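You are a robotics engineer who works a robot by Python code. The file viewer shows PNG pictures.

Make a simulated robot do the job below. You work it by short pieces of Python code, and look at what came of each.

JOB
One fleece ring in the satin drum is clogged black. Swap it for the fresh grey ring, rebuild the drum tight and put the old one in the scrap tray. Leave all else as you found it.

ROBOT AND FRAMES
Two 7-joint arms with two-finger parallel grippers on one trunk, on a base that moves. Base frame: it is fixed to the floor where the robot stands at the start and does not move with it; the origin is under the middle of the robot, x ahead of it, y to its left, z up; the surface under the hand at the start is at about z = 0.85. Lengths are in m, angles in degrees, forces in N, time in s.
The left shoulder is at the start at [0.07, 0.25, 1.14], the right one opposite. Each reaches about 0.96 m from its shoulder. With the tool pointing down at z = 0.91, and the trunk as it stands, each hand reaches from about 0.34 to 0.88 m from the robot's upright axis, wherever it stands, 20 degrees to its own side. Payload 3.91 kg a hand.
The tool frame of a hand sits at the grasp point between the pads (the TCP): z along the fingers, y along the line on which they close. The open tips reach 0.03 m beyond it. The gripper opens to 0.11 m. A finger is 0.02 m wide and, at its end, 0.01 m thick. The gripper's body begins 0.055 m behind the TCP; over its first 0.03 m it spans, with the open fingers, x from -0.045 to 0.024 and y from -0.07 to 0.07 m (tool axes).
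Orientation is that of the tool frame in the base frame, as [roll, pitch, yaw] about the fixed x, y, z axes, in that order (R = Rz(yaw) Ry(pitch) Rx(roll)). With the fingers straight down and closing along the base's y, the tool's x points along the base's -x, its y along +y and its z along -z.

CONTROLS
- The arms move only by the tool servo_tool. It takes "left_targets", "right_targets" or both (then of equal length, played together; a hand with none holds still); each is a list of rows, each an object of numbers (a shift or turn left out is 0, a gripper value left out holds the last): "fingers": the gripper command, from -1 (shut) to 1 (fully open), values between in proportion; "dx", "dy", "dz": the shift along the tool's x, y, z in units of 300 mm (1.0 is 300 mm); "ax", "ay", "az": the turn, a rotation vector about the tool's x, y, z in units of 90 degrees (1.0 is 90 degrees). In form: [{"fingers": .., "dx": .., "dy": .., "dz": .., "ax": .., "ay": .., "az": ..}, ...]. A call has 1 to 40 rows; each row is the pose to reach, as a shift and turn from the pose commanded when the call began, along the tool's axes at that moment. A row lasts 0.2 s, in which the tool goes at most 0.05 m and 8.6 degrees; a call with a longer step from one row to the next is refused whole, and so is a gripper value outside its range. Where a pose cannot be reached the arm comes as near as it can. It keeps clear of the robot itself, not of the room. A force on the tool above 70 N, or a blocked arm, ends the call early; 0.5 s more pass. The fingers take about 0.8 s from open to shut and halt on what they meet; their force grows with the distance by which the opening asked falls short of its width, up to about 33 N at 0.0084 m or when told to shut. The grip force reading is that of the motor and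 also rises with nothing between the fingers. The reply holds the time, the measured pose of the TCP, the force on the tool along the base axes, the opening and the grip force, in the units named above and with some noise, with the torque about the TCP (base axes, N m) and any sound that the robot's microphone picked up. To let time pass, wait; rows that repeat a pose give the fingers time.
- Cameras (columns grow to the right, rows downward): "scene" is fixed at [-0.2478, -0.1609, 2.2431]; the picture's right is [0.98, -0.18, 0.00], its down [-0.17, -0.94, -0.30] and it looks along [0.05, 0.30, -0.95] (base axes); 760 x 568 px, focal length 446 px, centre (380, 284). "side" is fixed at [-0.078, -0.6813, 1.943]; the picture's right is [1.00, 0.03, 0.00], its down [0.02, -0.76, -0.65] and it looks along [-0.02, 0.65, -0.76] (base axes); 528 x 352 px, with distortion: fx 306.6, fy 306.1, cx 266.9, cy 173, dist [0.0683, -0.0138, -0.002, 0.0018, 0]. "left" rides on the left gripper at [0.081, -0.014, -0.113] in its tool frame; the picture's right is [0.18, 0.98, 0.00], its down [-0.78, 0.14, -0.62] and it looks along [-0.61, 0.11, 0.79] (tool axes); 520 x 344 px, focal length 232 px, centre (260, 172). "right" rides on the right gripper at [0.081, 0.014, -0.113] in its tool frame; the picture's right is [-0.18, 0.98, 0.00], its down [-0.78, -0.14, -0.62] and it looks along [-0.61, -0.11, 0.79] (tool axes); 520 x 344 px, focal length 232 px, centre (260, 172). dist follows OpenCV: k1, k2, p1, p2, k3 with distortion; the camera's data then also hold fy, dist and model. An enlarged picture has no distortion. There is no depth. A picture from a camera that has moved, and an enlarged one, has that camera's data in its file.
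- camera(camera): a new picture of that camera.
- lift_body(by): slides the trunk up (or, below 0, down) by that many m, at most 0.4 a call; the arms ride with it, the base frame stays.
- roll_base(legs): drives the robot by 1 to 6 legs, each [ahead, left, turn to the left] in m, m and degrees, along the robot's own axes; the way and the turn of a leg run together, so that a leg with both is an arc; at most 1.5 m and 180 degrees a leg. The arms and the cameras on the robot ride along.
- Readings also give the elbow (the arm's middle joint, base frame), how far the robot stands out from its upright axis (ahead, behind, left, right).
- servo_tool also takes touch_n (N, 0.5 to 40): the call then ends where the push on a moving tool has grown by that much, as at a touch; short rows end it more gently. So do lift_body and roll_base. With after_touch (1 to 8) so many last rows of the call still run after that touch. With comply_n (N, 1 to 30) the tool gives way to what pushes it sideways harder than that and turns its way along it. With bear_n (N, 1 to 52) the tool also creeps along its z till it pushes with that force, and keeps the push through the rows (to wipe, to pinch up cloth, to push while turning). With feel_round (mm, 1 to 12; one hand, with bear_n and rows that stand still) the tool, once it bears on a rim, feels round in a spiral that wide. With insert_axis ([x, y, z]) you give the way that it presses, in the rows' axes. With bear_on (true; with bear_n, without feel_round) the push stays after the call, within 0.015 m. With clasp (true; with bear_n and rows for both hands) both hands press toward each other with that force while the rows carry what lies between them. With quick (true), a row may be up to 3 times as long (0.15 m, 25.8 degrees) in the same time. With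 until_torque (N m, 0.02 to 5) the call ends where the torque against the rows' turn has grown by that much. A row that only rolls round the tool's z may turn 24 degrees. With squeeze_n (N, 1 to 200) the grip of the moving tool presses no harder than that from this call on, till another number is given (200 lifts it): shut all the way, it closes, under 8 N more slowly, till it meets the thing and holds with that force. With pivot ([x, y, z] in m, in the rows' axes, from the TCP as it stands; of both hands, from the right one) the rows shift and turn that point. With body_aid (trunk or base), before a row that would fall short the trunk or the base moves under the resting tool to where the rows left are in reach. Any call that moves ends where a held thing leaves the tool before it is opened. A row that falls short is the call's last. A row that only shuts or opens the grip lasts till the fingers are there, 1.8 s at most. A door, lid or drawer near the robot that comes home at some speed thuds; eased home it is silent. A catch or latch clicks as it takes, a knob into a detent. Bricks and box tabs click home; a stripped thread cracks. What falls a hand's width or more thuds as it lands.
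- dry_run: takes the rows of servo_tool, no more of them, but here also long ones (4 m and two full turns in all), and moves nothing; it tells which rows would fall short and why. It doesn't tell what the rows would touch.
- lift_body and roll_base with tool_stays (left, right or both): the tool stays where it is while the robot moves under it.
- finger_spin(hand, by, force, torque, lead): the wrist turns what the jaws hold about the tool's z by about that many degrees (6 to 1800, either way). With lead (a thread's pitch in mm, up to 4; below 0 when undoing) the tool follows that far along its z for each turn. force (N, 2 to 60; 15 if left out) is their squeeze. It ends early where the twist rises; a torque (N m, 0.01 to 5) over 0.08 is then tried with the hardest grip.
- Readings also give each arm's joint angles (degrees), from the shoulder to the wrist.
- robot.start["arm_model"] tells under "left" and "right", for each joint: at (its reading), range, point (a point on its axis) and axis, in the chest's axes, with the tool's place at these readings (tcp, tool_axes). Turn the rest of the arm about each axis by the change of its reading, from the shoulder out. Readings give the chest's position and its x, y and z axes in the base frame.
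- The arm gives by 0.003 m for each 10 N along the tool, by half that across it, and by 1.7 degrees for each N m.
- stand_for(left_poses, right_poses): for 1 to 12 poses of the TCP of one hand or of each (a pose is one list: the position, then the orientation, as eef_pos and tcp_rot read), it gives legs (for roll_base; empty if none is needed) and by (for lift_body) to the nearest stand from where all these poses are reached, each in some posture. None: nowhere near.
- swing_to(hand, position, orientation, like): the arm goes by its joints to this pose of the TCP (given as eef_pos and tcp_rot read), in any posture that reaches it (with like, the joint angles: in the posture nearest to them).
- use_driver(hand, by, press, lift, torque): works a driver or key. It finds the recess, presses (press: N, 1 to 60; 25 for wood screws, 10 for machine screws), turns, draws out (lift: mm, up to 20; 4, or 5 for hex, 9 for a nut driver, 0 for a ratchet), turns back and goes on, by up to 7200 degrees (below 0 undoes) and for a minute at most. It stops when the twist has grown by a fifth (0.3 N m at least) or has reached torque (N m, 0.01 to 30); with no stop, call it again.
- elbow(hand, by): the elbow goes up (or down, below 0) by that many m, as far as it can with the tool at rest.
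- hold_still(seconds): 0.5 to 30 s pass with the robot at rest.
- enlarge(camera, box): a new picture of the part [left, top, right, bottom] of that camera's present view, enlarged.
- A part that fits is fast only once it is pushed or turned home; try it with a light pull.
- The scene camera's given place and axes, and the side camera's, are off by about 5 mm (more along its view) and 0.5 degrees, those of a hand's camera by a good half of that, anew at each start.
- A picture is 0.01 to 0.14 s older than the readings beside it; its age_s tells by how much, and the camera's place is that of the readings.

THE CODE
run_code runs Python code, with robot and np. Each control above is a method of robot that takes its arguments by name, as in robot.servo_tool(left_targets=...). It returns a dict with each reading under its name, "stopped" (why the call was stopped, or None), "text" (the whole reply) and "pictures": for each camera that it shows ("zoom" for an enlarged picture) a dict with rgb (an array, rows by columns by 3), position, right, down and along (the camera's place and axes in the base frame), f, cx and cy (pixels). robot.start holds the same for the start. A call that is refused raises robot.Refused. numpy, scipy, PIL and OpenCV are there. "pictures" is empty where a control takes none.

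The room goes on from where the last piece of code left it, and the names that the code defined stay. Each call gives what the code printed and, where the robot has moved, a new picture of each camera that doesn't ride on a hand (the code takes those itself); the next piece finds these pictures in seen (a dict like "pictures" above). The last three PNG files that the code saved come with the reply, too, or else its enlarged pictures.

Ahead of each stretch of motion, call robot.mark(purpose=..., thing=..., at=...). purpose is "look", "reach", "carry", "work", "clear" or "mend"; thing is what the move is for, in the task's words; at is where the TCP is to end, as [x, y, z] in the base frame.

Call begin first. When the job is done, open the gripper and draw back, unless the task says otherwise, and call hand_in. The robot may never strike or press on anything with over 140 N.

Request:
begin()

```text
The code runs in /workdir/runs/start0.
time_s: 0.0
left_eef_pos: [0.4319, 0.485, 1.1875]
left_tcp_rot: [-180.0, -0.1, 179.9]
left_ft_force: [-0.6, 0.5, 0.6]
left_wrist_torque: [-0.01, -0.02, 0.02]
left_finger_gap: 0.1101
left_grasp_force: 0.1
left_joint angles: [144.0, 78.5, -112.8, 107.5, 109.6, -115.4, 31.3]
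left_elbow: [0.1343, 0.6373, 1.2131]
right_eef_pos: [0.5784, 0.0056, 1.1264]
right_tcp_rot: [-179.9, -0.1, -180.0]
right_ft_force: [0.6, 1.0, 0.0]
right_wrist_torque: [0.0, -0.03, -0.02]
right_finger_gap: 0.11
right_grasp_force: 0.1
right_joint angles: [94.5, 12.9, -69.1, 85.9, -87.0, 112.1, -105.6]
right_elbow: [0.4606, -0.32, 1.1769]
trunk travel left (down, up): [-0.575, 0.365]
robot x, y, heading: [0.002, -0.0016, -0.2]
stands out: [0.627, 0.29, 0.714, 0.397]
chest position: [0.0048, 0.0017, 1.1394]
chest axes: [[1.0, 0.0, -0.0035], [0.0, 1.0, -0.0017], [0.0035, 0.0017, 1.0]]
at 0 s; pictures: scene, side
```

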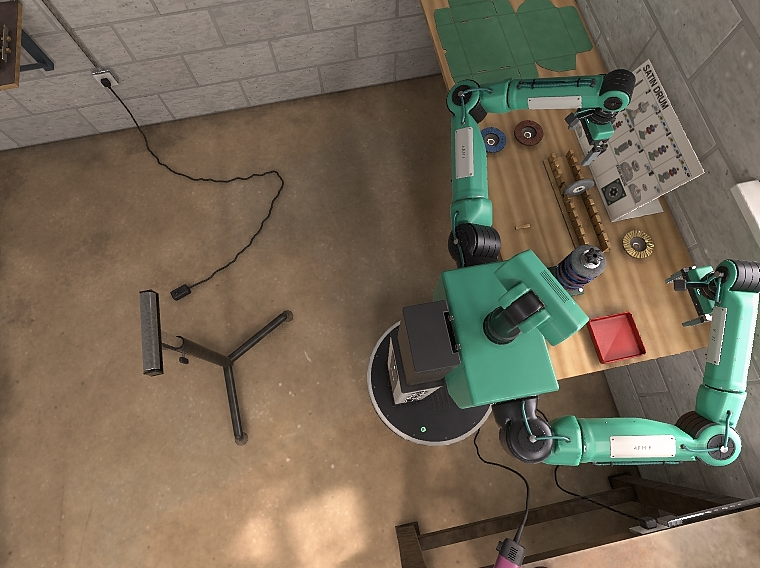

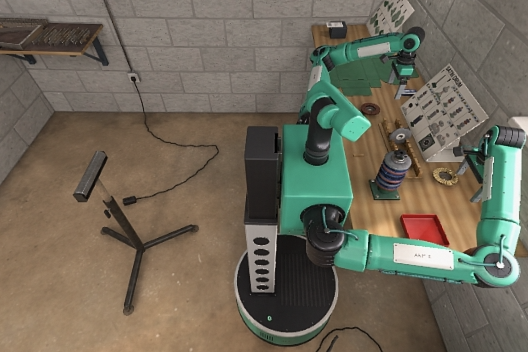

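```python
from PIL import Image
import os
def save(p,name,scale=1):
    im=Image.fromarray(np.asarray(p['rgb']).astype(np.uint8))
    if scale!=1: im=im.resize((int(im.width*scale),int(im.height*scale)),Image.LANCZOS)
    im.save(name)
r=robot.enlarge(camera='scene',box=[590,50,720,230]); z1=r['pictures']['zoom']; save(z1,'a.png')
print({k:v for k,v in z1.items() if k!='rgb'},z1['rgb'].shape)
r=robot.enlarge(camera='scene',box=[470,110,680,320]); z2=r['pictures']['zoom']; save(z2,'b.png')
r=robot.enlarge(camera='side',box=[350,120,470,220]); z3=r['pictures']['zoom']; save(z3,'c.png')
print(robot.start.keys())
print(robot.start['arm_model'])
```

```text
{'position': array([-0.2478, -0.1609,  2.2431]), 'right': array([ 0.9838, -0.1794,  0.    ]), 'down': array([-0.1709, -0.9373, -0.3036]), 'along': array([ 0.0545,  0.2987, -0.9528]), 'f': 1405.9, 'cx': -439.1, 'cy': 738.4, 'age_s': 0.035} (568, 760, 3)
dict_keys(['stopped', 'text', 'time_s', 'left_eef_pos', 'left_tcp_rot', 'left_ft_force', 'left_wrist_torque', 'left_finger_gap', 'left_grasp_force', 'left_joint angles', 'left_elbow', 'right_eef_pos', 'right_tcp_rot', 'right_ft_force', 'right_wrist_torque', 'right_finger_gap', 'right_grasp_force', 'right_joint angles', 'right_elbow', 'trunk travel left (down, up)', 'robot x, y, heading', 'stands out', 'chest position', 'chest axes', 'pictures', 'arm_model'])
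{'left': {'at': [144.0, 78.48, -112.81, 107.47, 109.64, -115.45, 31.34], 'range': [[-66.0, 170.0], [-23.0, 147.0], [-147.0, 147.0], [2.0, 144.0], [-164.0, 164.0], [-115.0, 115.0], [-172.0, 172.0]], 'point': [[0.066, 0.1724, 0.0009], [0.066, 0.248, 0.001], [0.08, 0.3656, 0.0206], [0.1296, 0.6361, 0.0766], [0.2279, 0.598, 0.134], [0.4213, 0.4796, 0.243], [0.4217, 0.4797, 0.188]], 'axis': [[0.0, -1.0, -0.0017], [-0.8111, -0.001, 0.5849], [-0.1168, -0.9796, -0.1637], [0.5255, 0.0789, -0.8471], [-0.7688, 0.4706, -0.433], [-0.5199, -0.8542, -0.0054], [-0.006, -0.0027, 1.0]], 'slides': [False, False, False, False, False, False, False], 'tcp': [0.4225, 0.4801, 0.053], 'tool_axes': [[-1.0, -0.0003, -0.006], [-0.0003, 1.0, 0.0027], [0.006, 0.0027, -1.0]]}, 'right': {'at': [94.54, 12.91, -69.1, 85.91, -87.02, 112.05, -105.62], 'range': [[-66.0, 170.0], [-23.0, 147.0], [-147.0, 147.0], [2.0, 144.0], [-164.0, 164.0], [-115.0, 115.0], [-172.0, 172.0]], 'point': [[0.066, -0.1764, 0.0003], [0.066, -0.252, 0.0001], [0.1826, -0.2788, 0.0097], [0.4581, -0.3232, 0.0397], [0.5065, -0.2234, 0.0856], [0.5688, 0.001, 0.181], [0.5691, 0.0011, 0.126]], 'axis': [[0.0, -1.0, -0.0017], [0.0826, 0.0017, -0.9966], [0.9714, -0.2235, 0.0801], [-0.1565, -0.3494, 0.9238], [0.2474, 0.8917, 0.3791], [-0.963, 0.2693, -0.0051], [0.0059, 0.0024, -1.0]], 'slides': [False, False, False, False, False, False, False], 'tcp': [0.5699, 0.0014, -0.009], 'tool_axes': [[-1.0, 0.0002, -0.0059], [0.0001, 1.0, 0.0024], [0.0059, 0.0024, -1.0]]}}
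at 0 s; pictures: a.png, b.png, c.png
```

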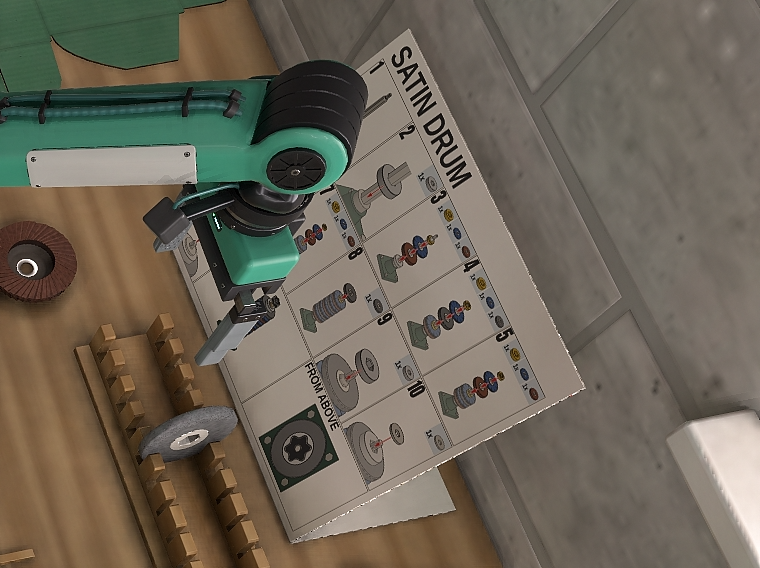

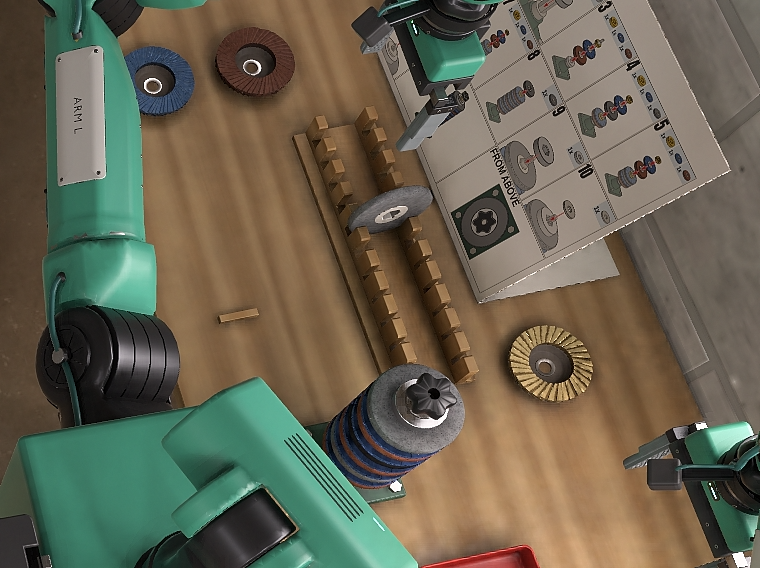

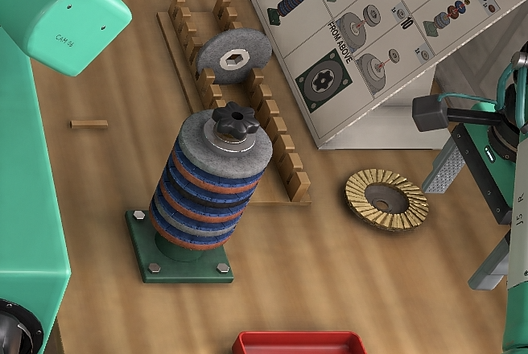

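```python
r=robot.enlarge(camera='side',box=[362,140,422,205]); zs=r['pictures']['zoom']; save(zs,'a.png',2)
L0=robot.camera(camera='left')['pictures']['left']; save(L0,'b.png',2)
R0=robot.camera(camera='right')['pictures']['right']; save(R0,'c.png',2)
for p in (zs,L0,R0): print({k:v for k,v in p.items() if k!='rgb'})
```

```text
{'position': array([-0.078 , -0.6813,  1.943 ]), 'right': array([0.9995, 0.0326, 0.    ]), 'down': array([ 0.0247, -0.7586, -0.651 ]), 'along': array([-0.0212,  0.6507, -0.759 ]), 'f': 1681.5, 'cx': -412.1, 'cy': 179.4, 'age_s': 0.047}
{'position': array([0.3492, 0.4701, 1.3008]), 'right': array([-0.1798,  0.9837, -0.0015]), 'down': array([0.7749, 0.1426, 0.6158]), 'along': array([ 0.606 ,  0.1095, -0.7879]), 'f': 232.1, 'cx': 260.0, 'cy': 172.0, 'age_s': 0.024}
{'position': array([0.4962, 0.0195, 1.2382]), 'right': array([1.793e-01, 9.838e-01, 1.000e-04]), 'down': array([ 0.775 , -0.1413,  0.6159]), 'along': array([ 0.606 , -0.1104, -0.7878]), 'f': 232.1, 'cx': 260.0, 'cy': 172.0, 'age_s': 0.036}
at 0 s; pictures: a.png, b.png, c.png
```

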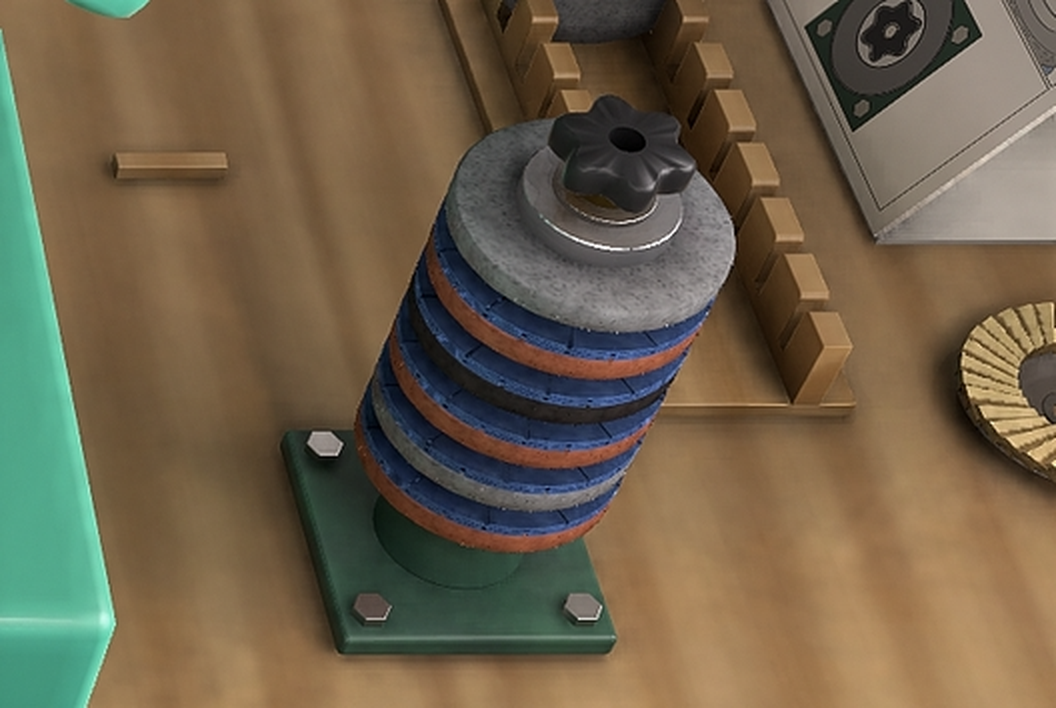

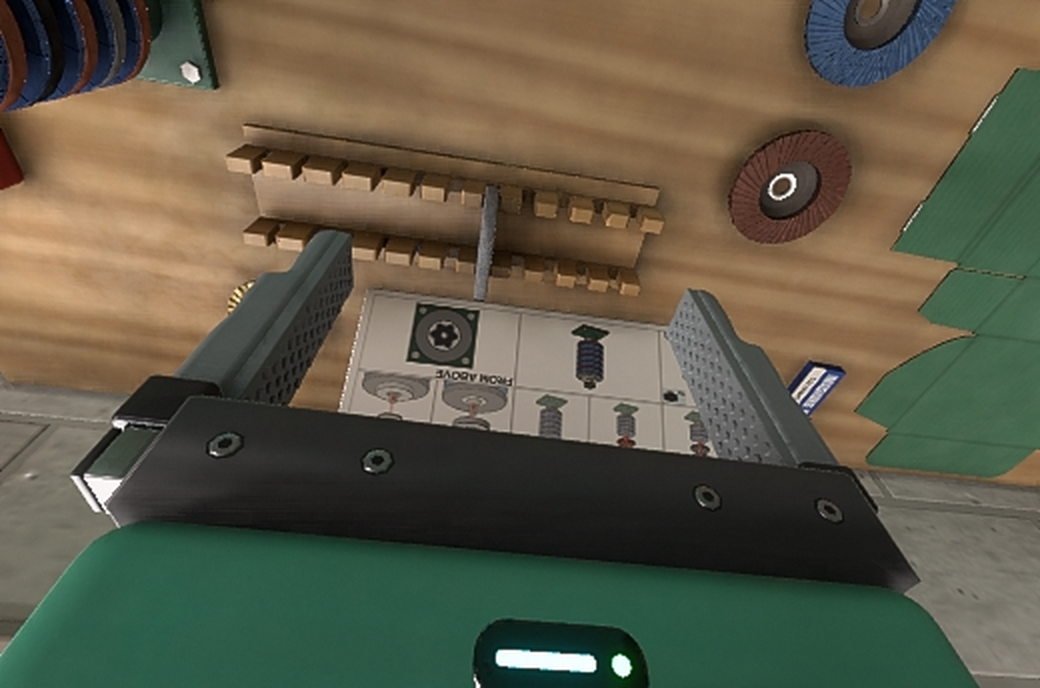

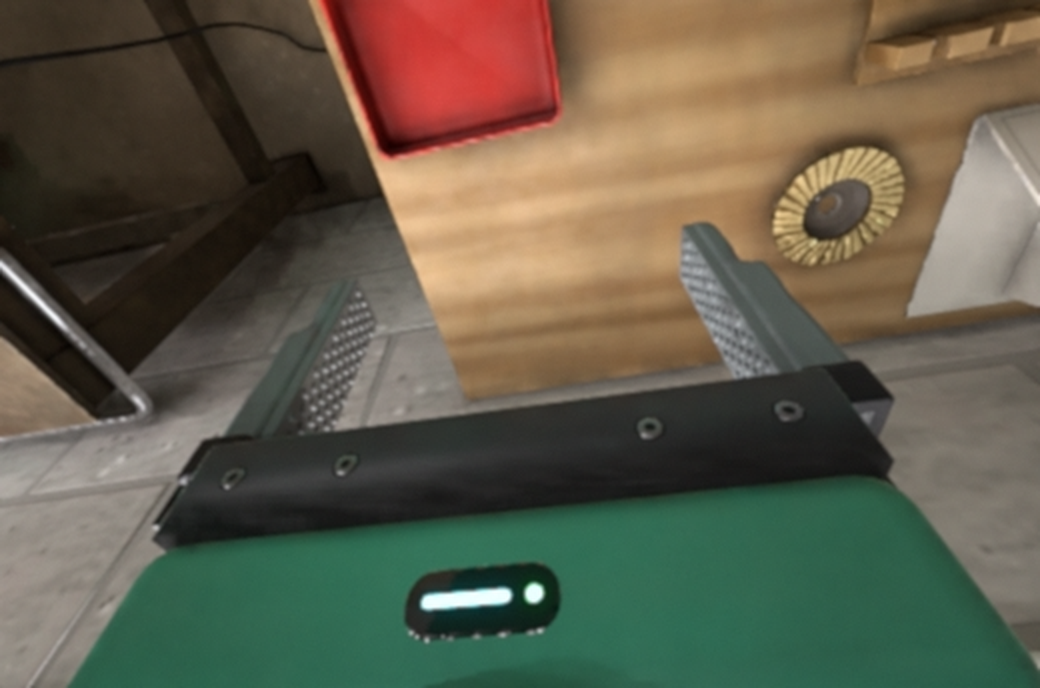

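```python
def rot_save(p,name,ang,scale=1.5):
    im=Image.fromarray(np.asarray(p['rgb']).astype(np.uint8))
    im=im.resize((int(im.width*scale),int(im.height*scale)),Image.LANCZOS).rotate(ang,expand=True,resample=Image.BICUBIC)
    im.save(name)
r=robot.enlarge(camera='scene',box=[600,85,710,175]); rot_save(r['pictures']['zoom'],'a.png',63)
r=robot.enlarge(camera='scene',box=[595,135,705,225]); rot_save(r['pictures']['zoom'],'b.png',63)
r=robot.enlarge(camera='side',box=[400,62,495,165]); rot_save(r['pictures']['zoom'],'c.png',50,2.5)
```

```text
at 0 s; pictures: a.png, b.png, c.png
```

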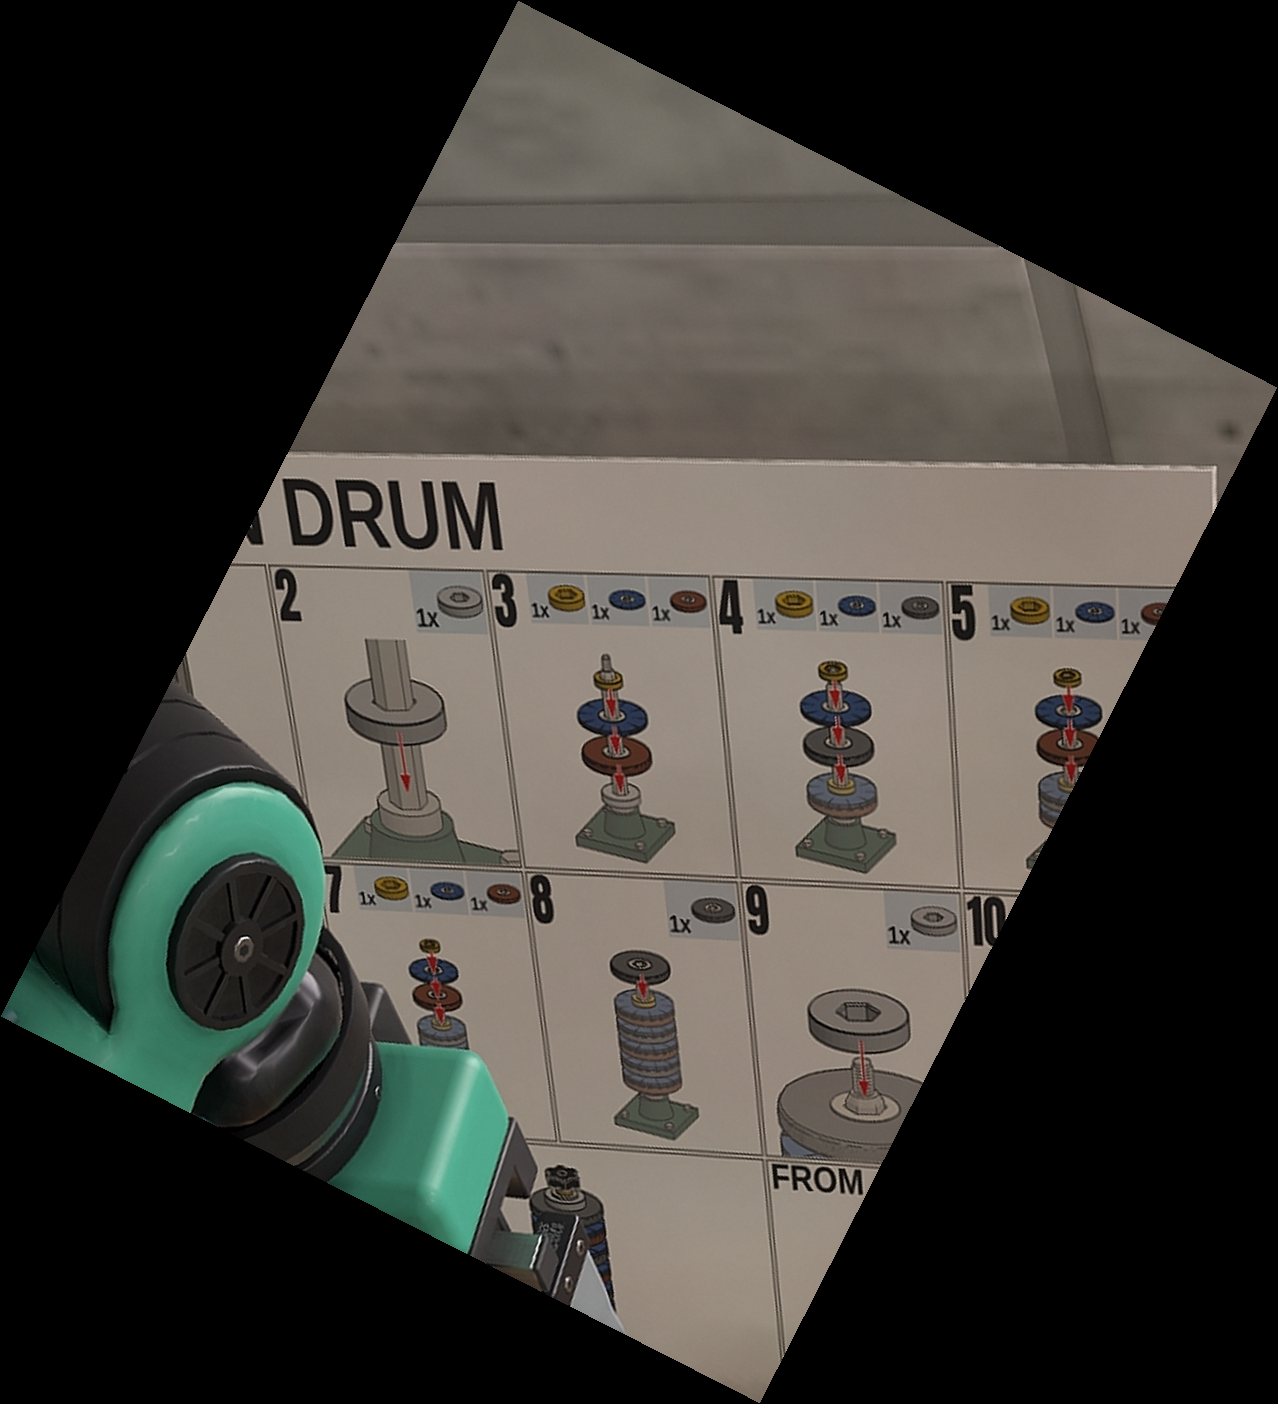

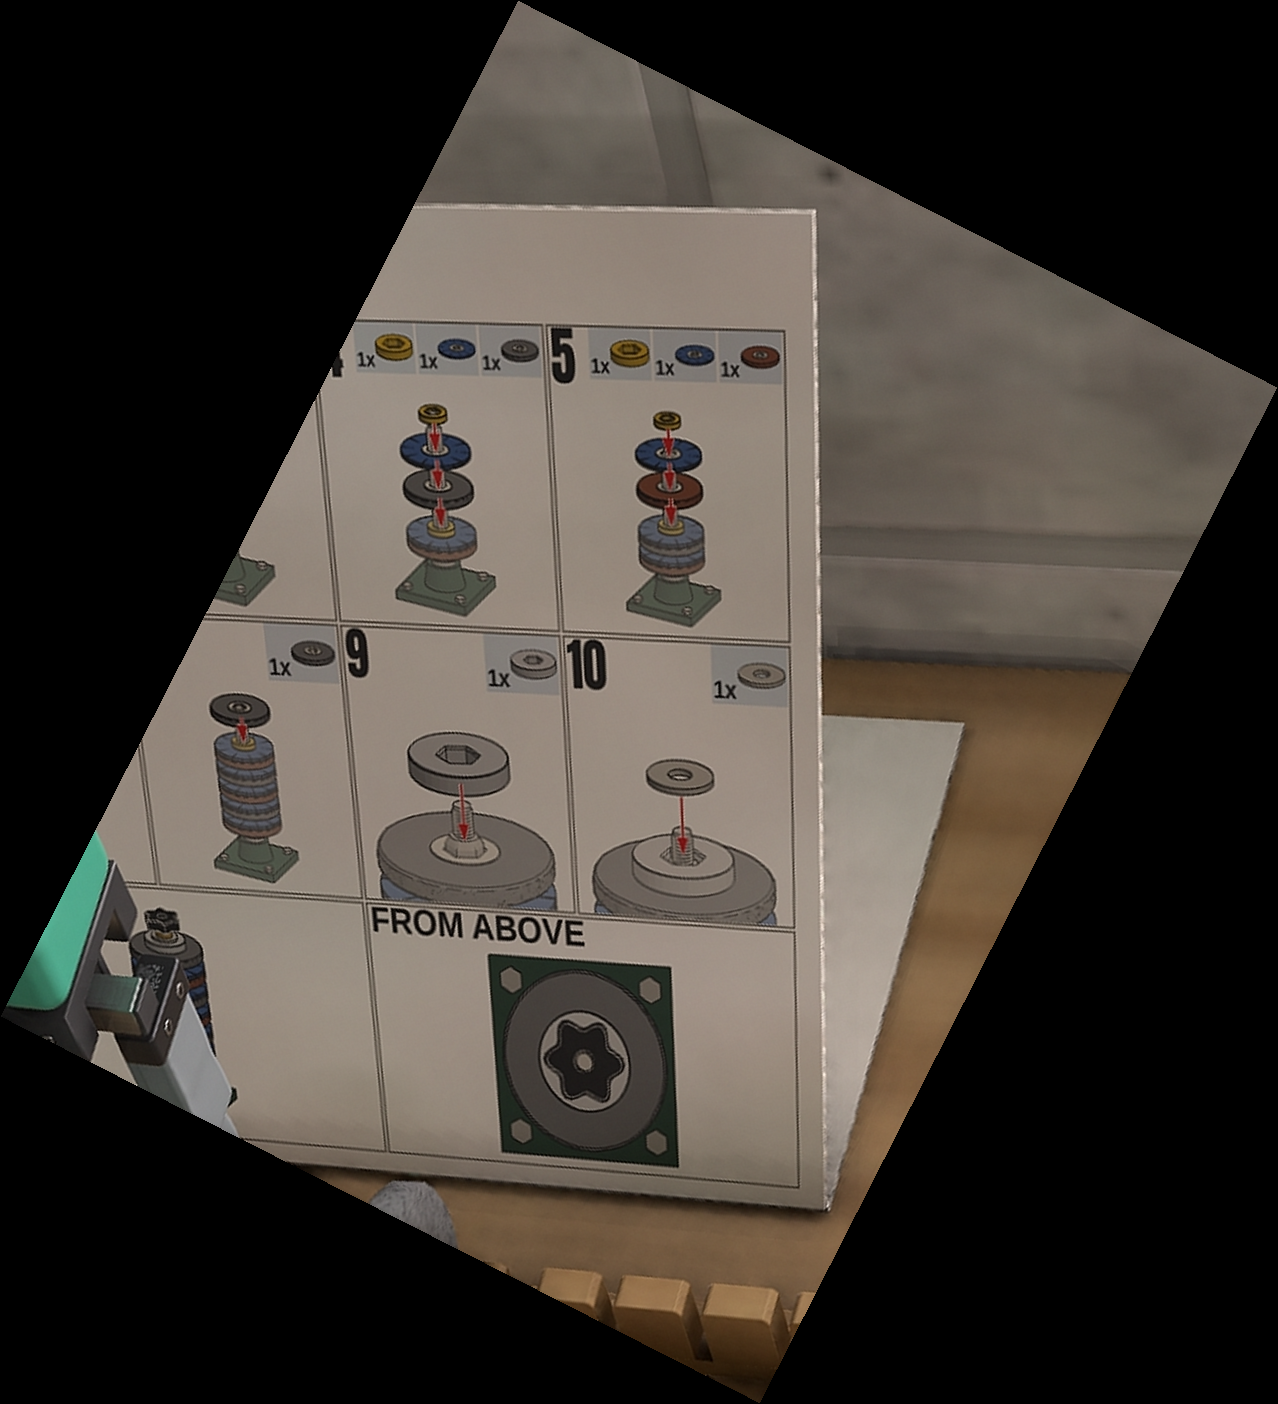

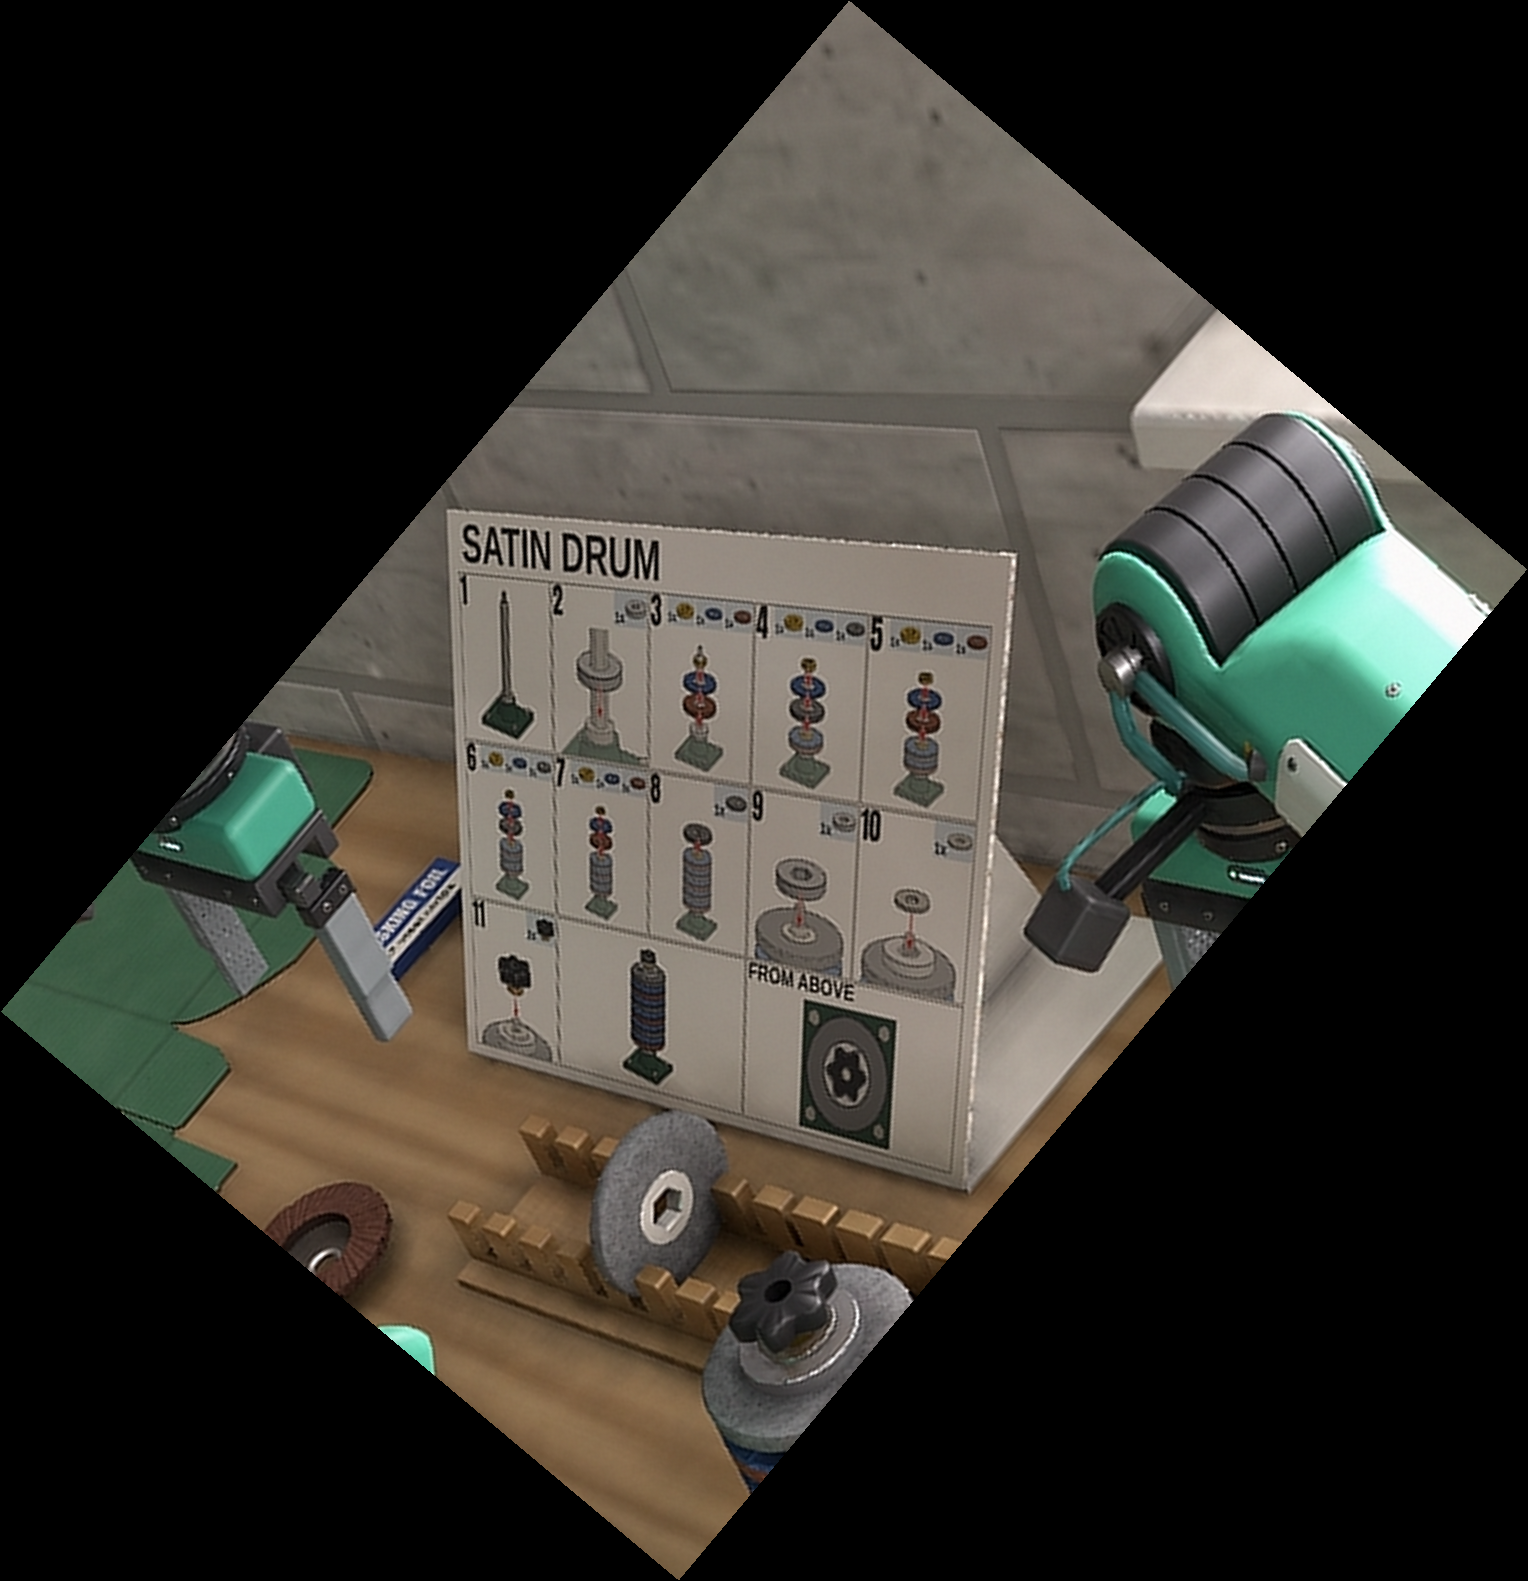

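```python
import cv2
from scipy.spatial.transform import Rotation as Rot
from scipy.optimize import least_squares
def cam(p):
    return {k:(np.array(v,float) if k in('position','right','down','along') else v) for k,v in p.items()}
def axes(p):
    M=np.array([p['right'],p['down'],p['along']],float)
    U,_,Vt=np.linalg.svd(M); return U@Vt
def ray(p,u,v):
    d=axes(p).T@np.array([(u-p['cx'])/p['f'],(v-p['cy'])/p['f'],1.0]); return np.array(p['position'],float),d/np.linalg.norm(d)
def proj(p,X):
    X=np.atleast_2d(X); c=(X-np.array(p['position']))@axes(p).T
    return np.stack([p['cx']+p['f']*c[:,0]/c[:,2],p['cy']+p['f']*c[:,1]/c[:,2]],1)
def onz(p,u,v,z):
    o,d=ray(p,u,v); return o+d*(z-o[2])/d[2]
def tri(*obs):
    A=np.zeros((3,3));b=np.zeros(3);rs=[ray(*o) for o in obs]
    for o,d in rs:
        M=np.eye(3)-np.outer(d,d);A+=M;b+=M@o
    X=np.linalg.solve(A,b)
    return X,[round(float(np.linalg.norm(np.cross(X-o,d))),4) for o,d in rs]
def zoom(c,box): return robot.enlarge(camera=c,box=[int(b) for b in box])['pictures']['zoom']
zc=zoom('scene',[530,225,630,300]); save(zc,'a.png',1.5)
zl=zoom('left',[0,0,130,86]); save(zl,'b.png',2)
zk=zoom('side',[375,140,420,170]); save(zk,'c.png',2)
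for p in (zc,zl,zk): print({k:v for k,v in p.items() if k!='rgb'})
```

```text
{'position': array([-0.2478, -0.1609,  2.2431]), 'right': array([ 0.9838, -0.1794,  0.    ]), 'down': array([-0.1709, -0.9373, -0.3036]), 'along': array([ 0.0545,  0.2987, -0.9528]), 'f': 3374.1, 'cx': -1134.7, 'cy': 446.8, 'age_s': 0.035}
{'position': array([0.3492, 0.4701, 1.3008]), 'right': array([-0.1798,  0.9837, -0.0015]), 'down': array([0.7749, 0.1426, 0.6158]), 'along': array([ 0.606 ,  0.1095, -0.7879]), 'f': 928.4, 'cx': 1040.0, 'cy': 688.0, 'age_s': 0.024}
{'position': array([-0.078 , -0.6813,  1.943 ]), 'right': array([0.9995, 0.0326, 0.    ]), 'down': array([ 0.0247, -0.7586, -0.651 ]), 'along': array([-0.0212,  0.6507, -0.759 ]), 'f': 3640.1, 'cx': -1263.3, 'cy': 387.5, 'age_s': 0.047}
at 0 s; pictures: a.png, b.png, c.png
```

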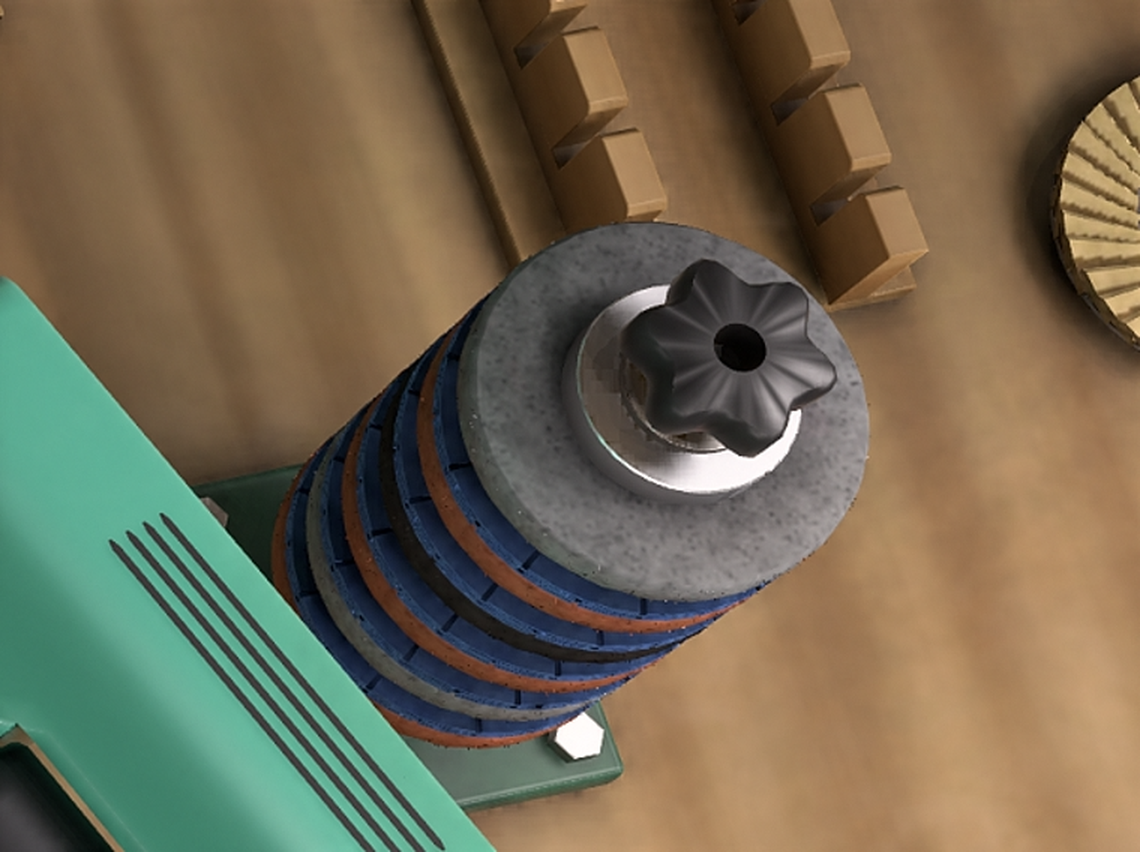

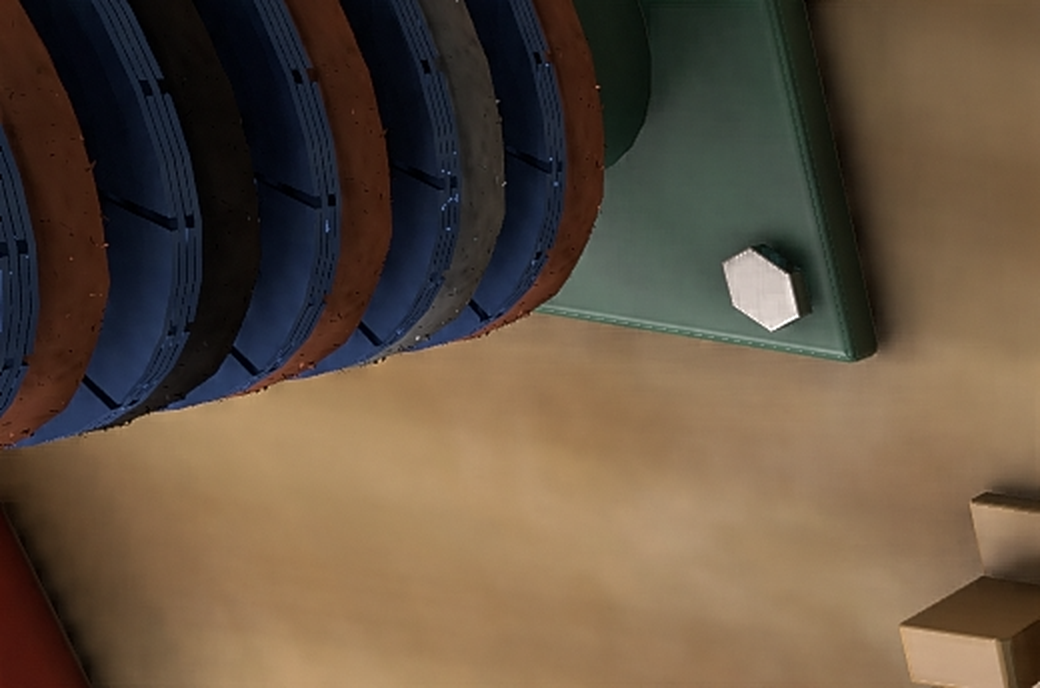

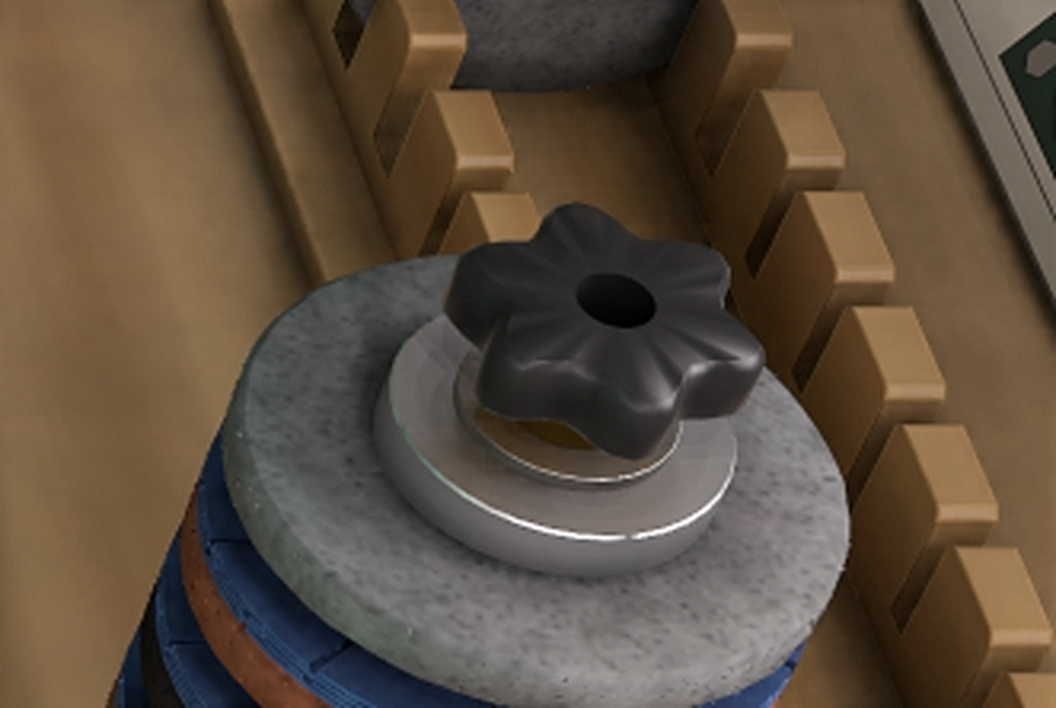

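```python
print('knob hole',tri((zc,740/1.5,347/1.5),(zk,616/2,300/2)))
print('bolt',tri((zc,578/1.5,735/1.5),(zs,583/2,606/2)))
print('bolt L', onz(zl,763/2,288/2,0.866))
for q in [(324,442),(372,606),(583,606)]: print(onz(zs,q[0]/2,q[1]/2,0.866))
zr_c=zoom('scene',[535,145,635,220]); save(zr_c,'a.png',1.5)
zr_l=zoom('left',[100,30,350,196]); save(zr_l,'b.png',2.5)
zr_s=zoom('side',[370,112,440,159]); save(zr_s,'c.png',2.5)
```

```text
knob hole (array([0.41630115, 0.17558293, 1.08581888]), [0.0048, 0.0048])
bolt (array([0.4615561 , 0.13548025, 0.86263629]), [0.005, 0.005])
bolt L [0.45507572 0.2156003  0.866     ]
[0.36750403 0.21217982 0.866     ]
[0.37062449 0.12826451 0.866     ]
[0.45432428 0.13099218 0.866     ]
at 0 s; pictures: a.png, b.png, c.png
```

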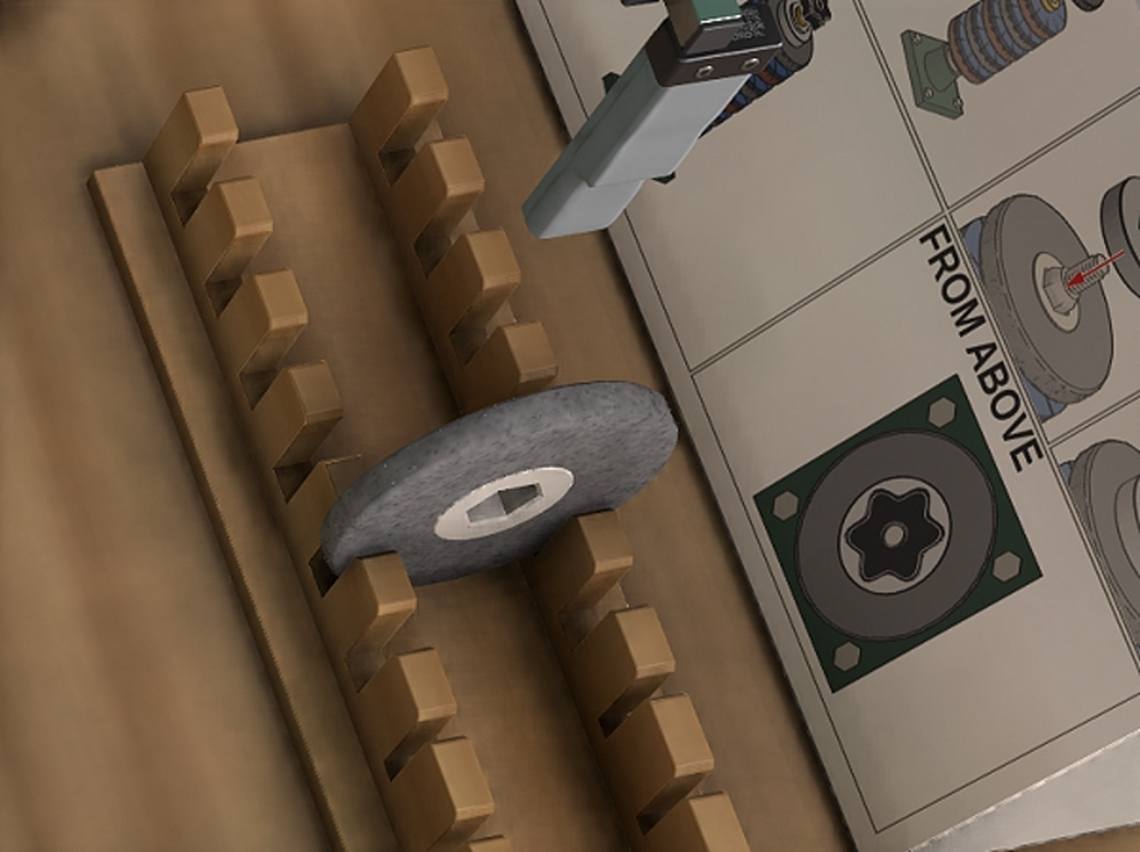

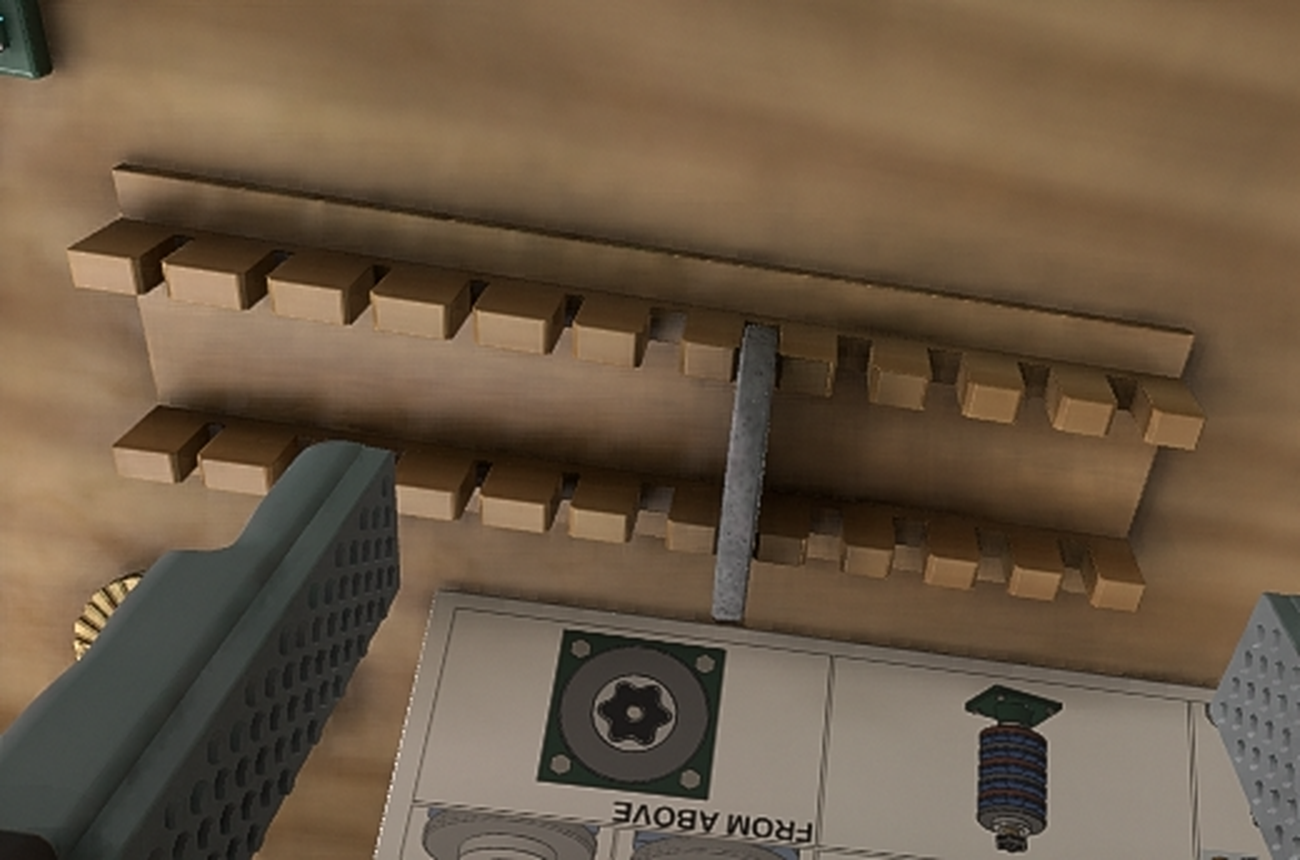

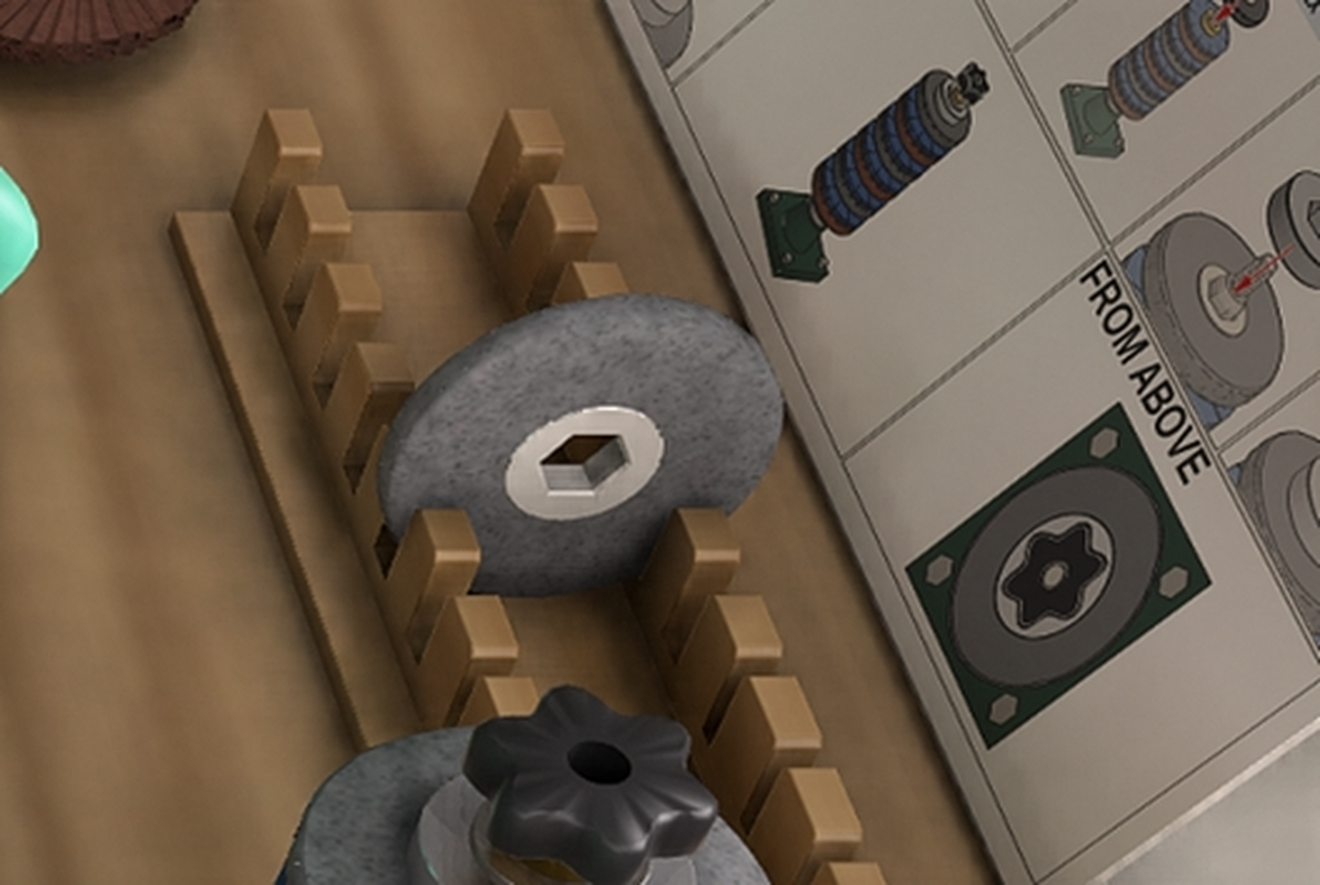

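```python
za=zoom('scene',[575,215,675,290]); 
zb=zoom('scene',[560,300,660,375]);
zd=zoom('scene',[465,100,565,175]);
def montage(ps,name,scale=1,cols=2):
    ims=[Image.fromarray(np.asarray(p['rgb']).astype(np.uint8)) for p in ps]
    ims=[i.resize((int(i.width*scale),int(i.height*scale)),Image.LANCZOS) for i in ims]
    w=max(i.width for i in ims);h=max(i.height for i in ims)
    rows=(len(ims)+cols-1)//cols
    M=Image.new('RGB',(w*cols,h*rows))
    for k,i in enumerate(ims): M.paste(i,((k%cols)*w,(k//cols)*h))
    M.save(name); return w,h
ze=zoom('scene',[480,190,580,265])
print(montage([za,zb,zd,ze],'a.png'))
sa=zoom('side',[410,150,480,197]); sb=zoom('side',[390,205,460,252]); sd=zoom('side',[335,85,405,132])
print(montage([sa,sb,sd],'b.png',1.5))
ra=zoom('right',[340,0,520,150]); rb=zoom('right',[140,0,300,106]); la=zoom('left',[340,0,520,130])
print(montage([ra,rb,la],'c.png',1.5))
```

```text
(760, 568)
(792, 531)
(780, 516)
at 0 s; pictures: a.png, b.png, c.png
```

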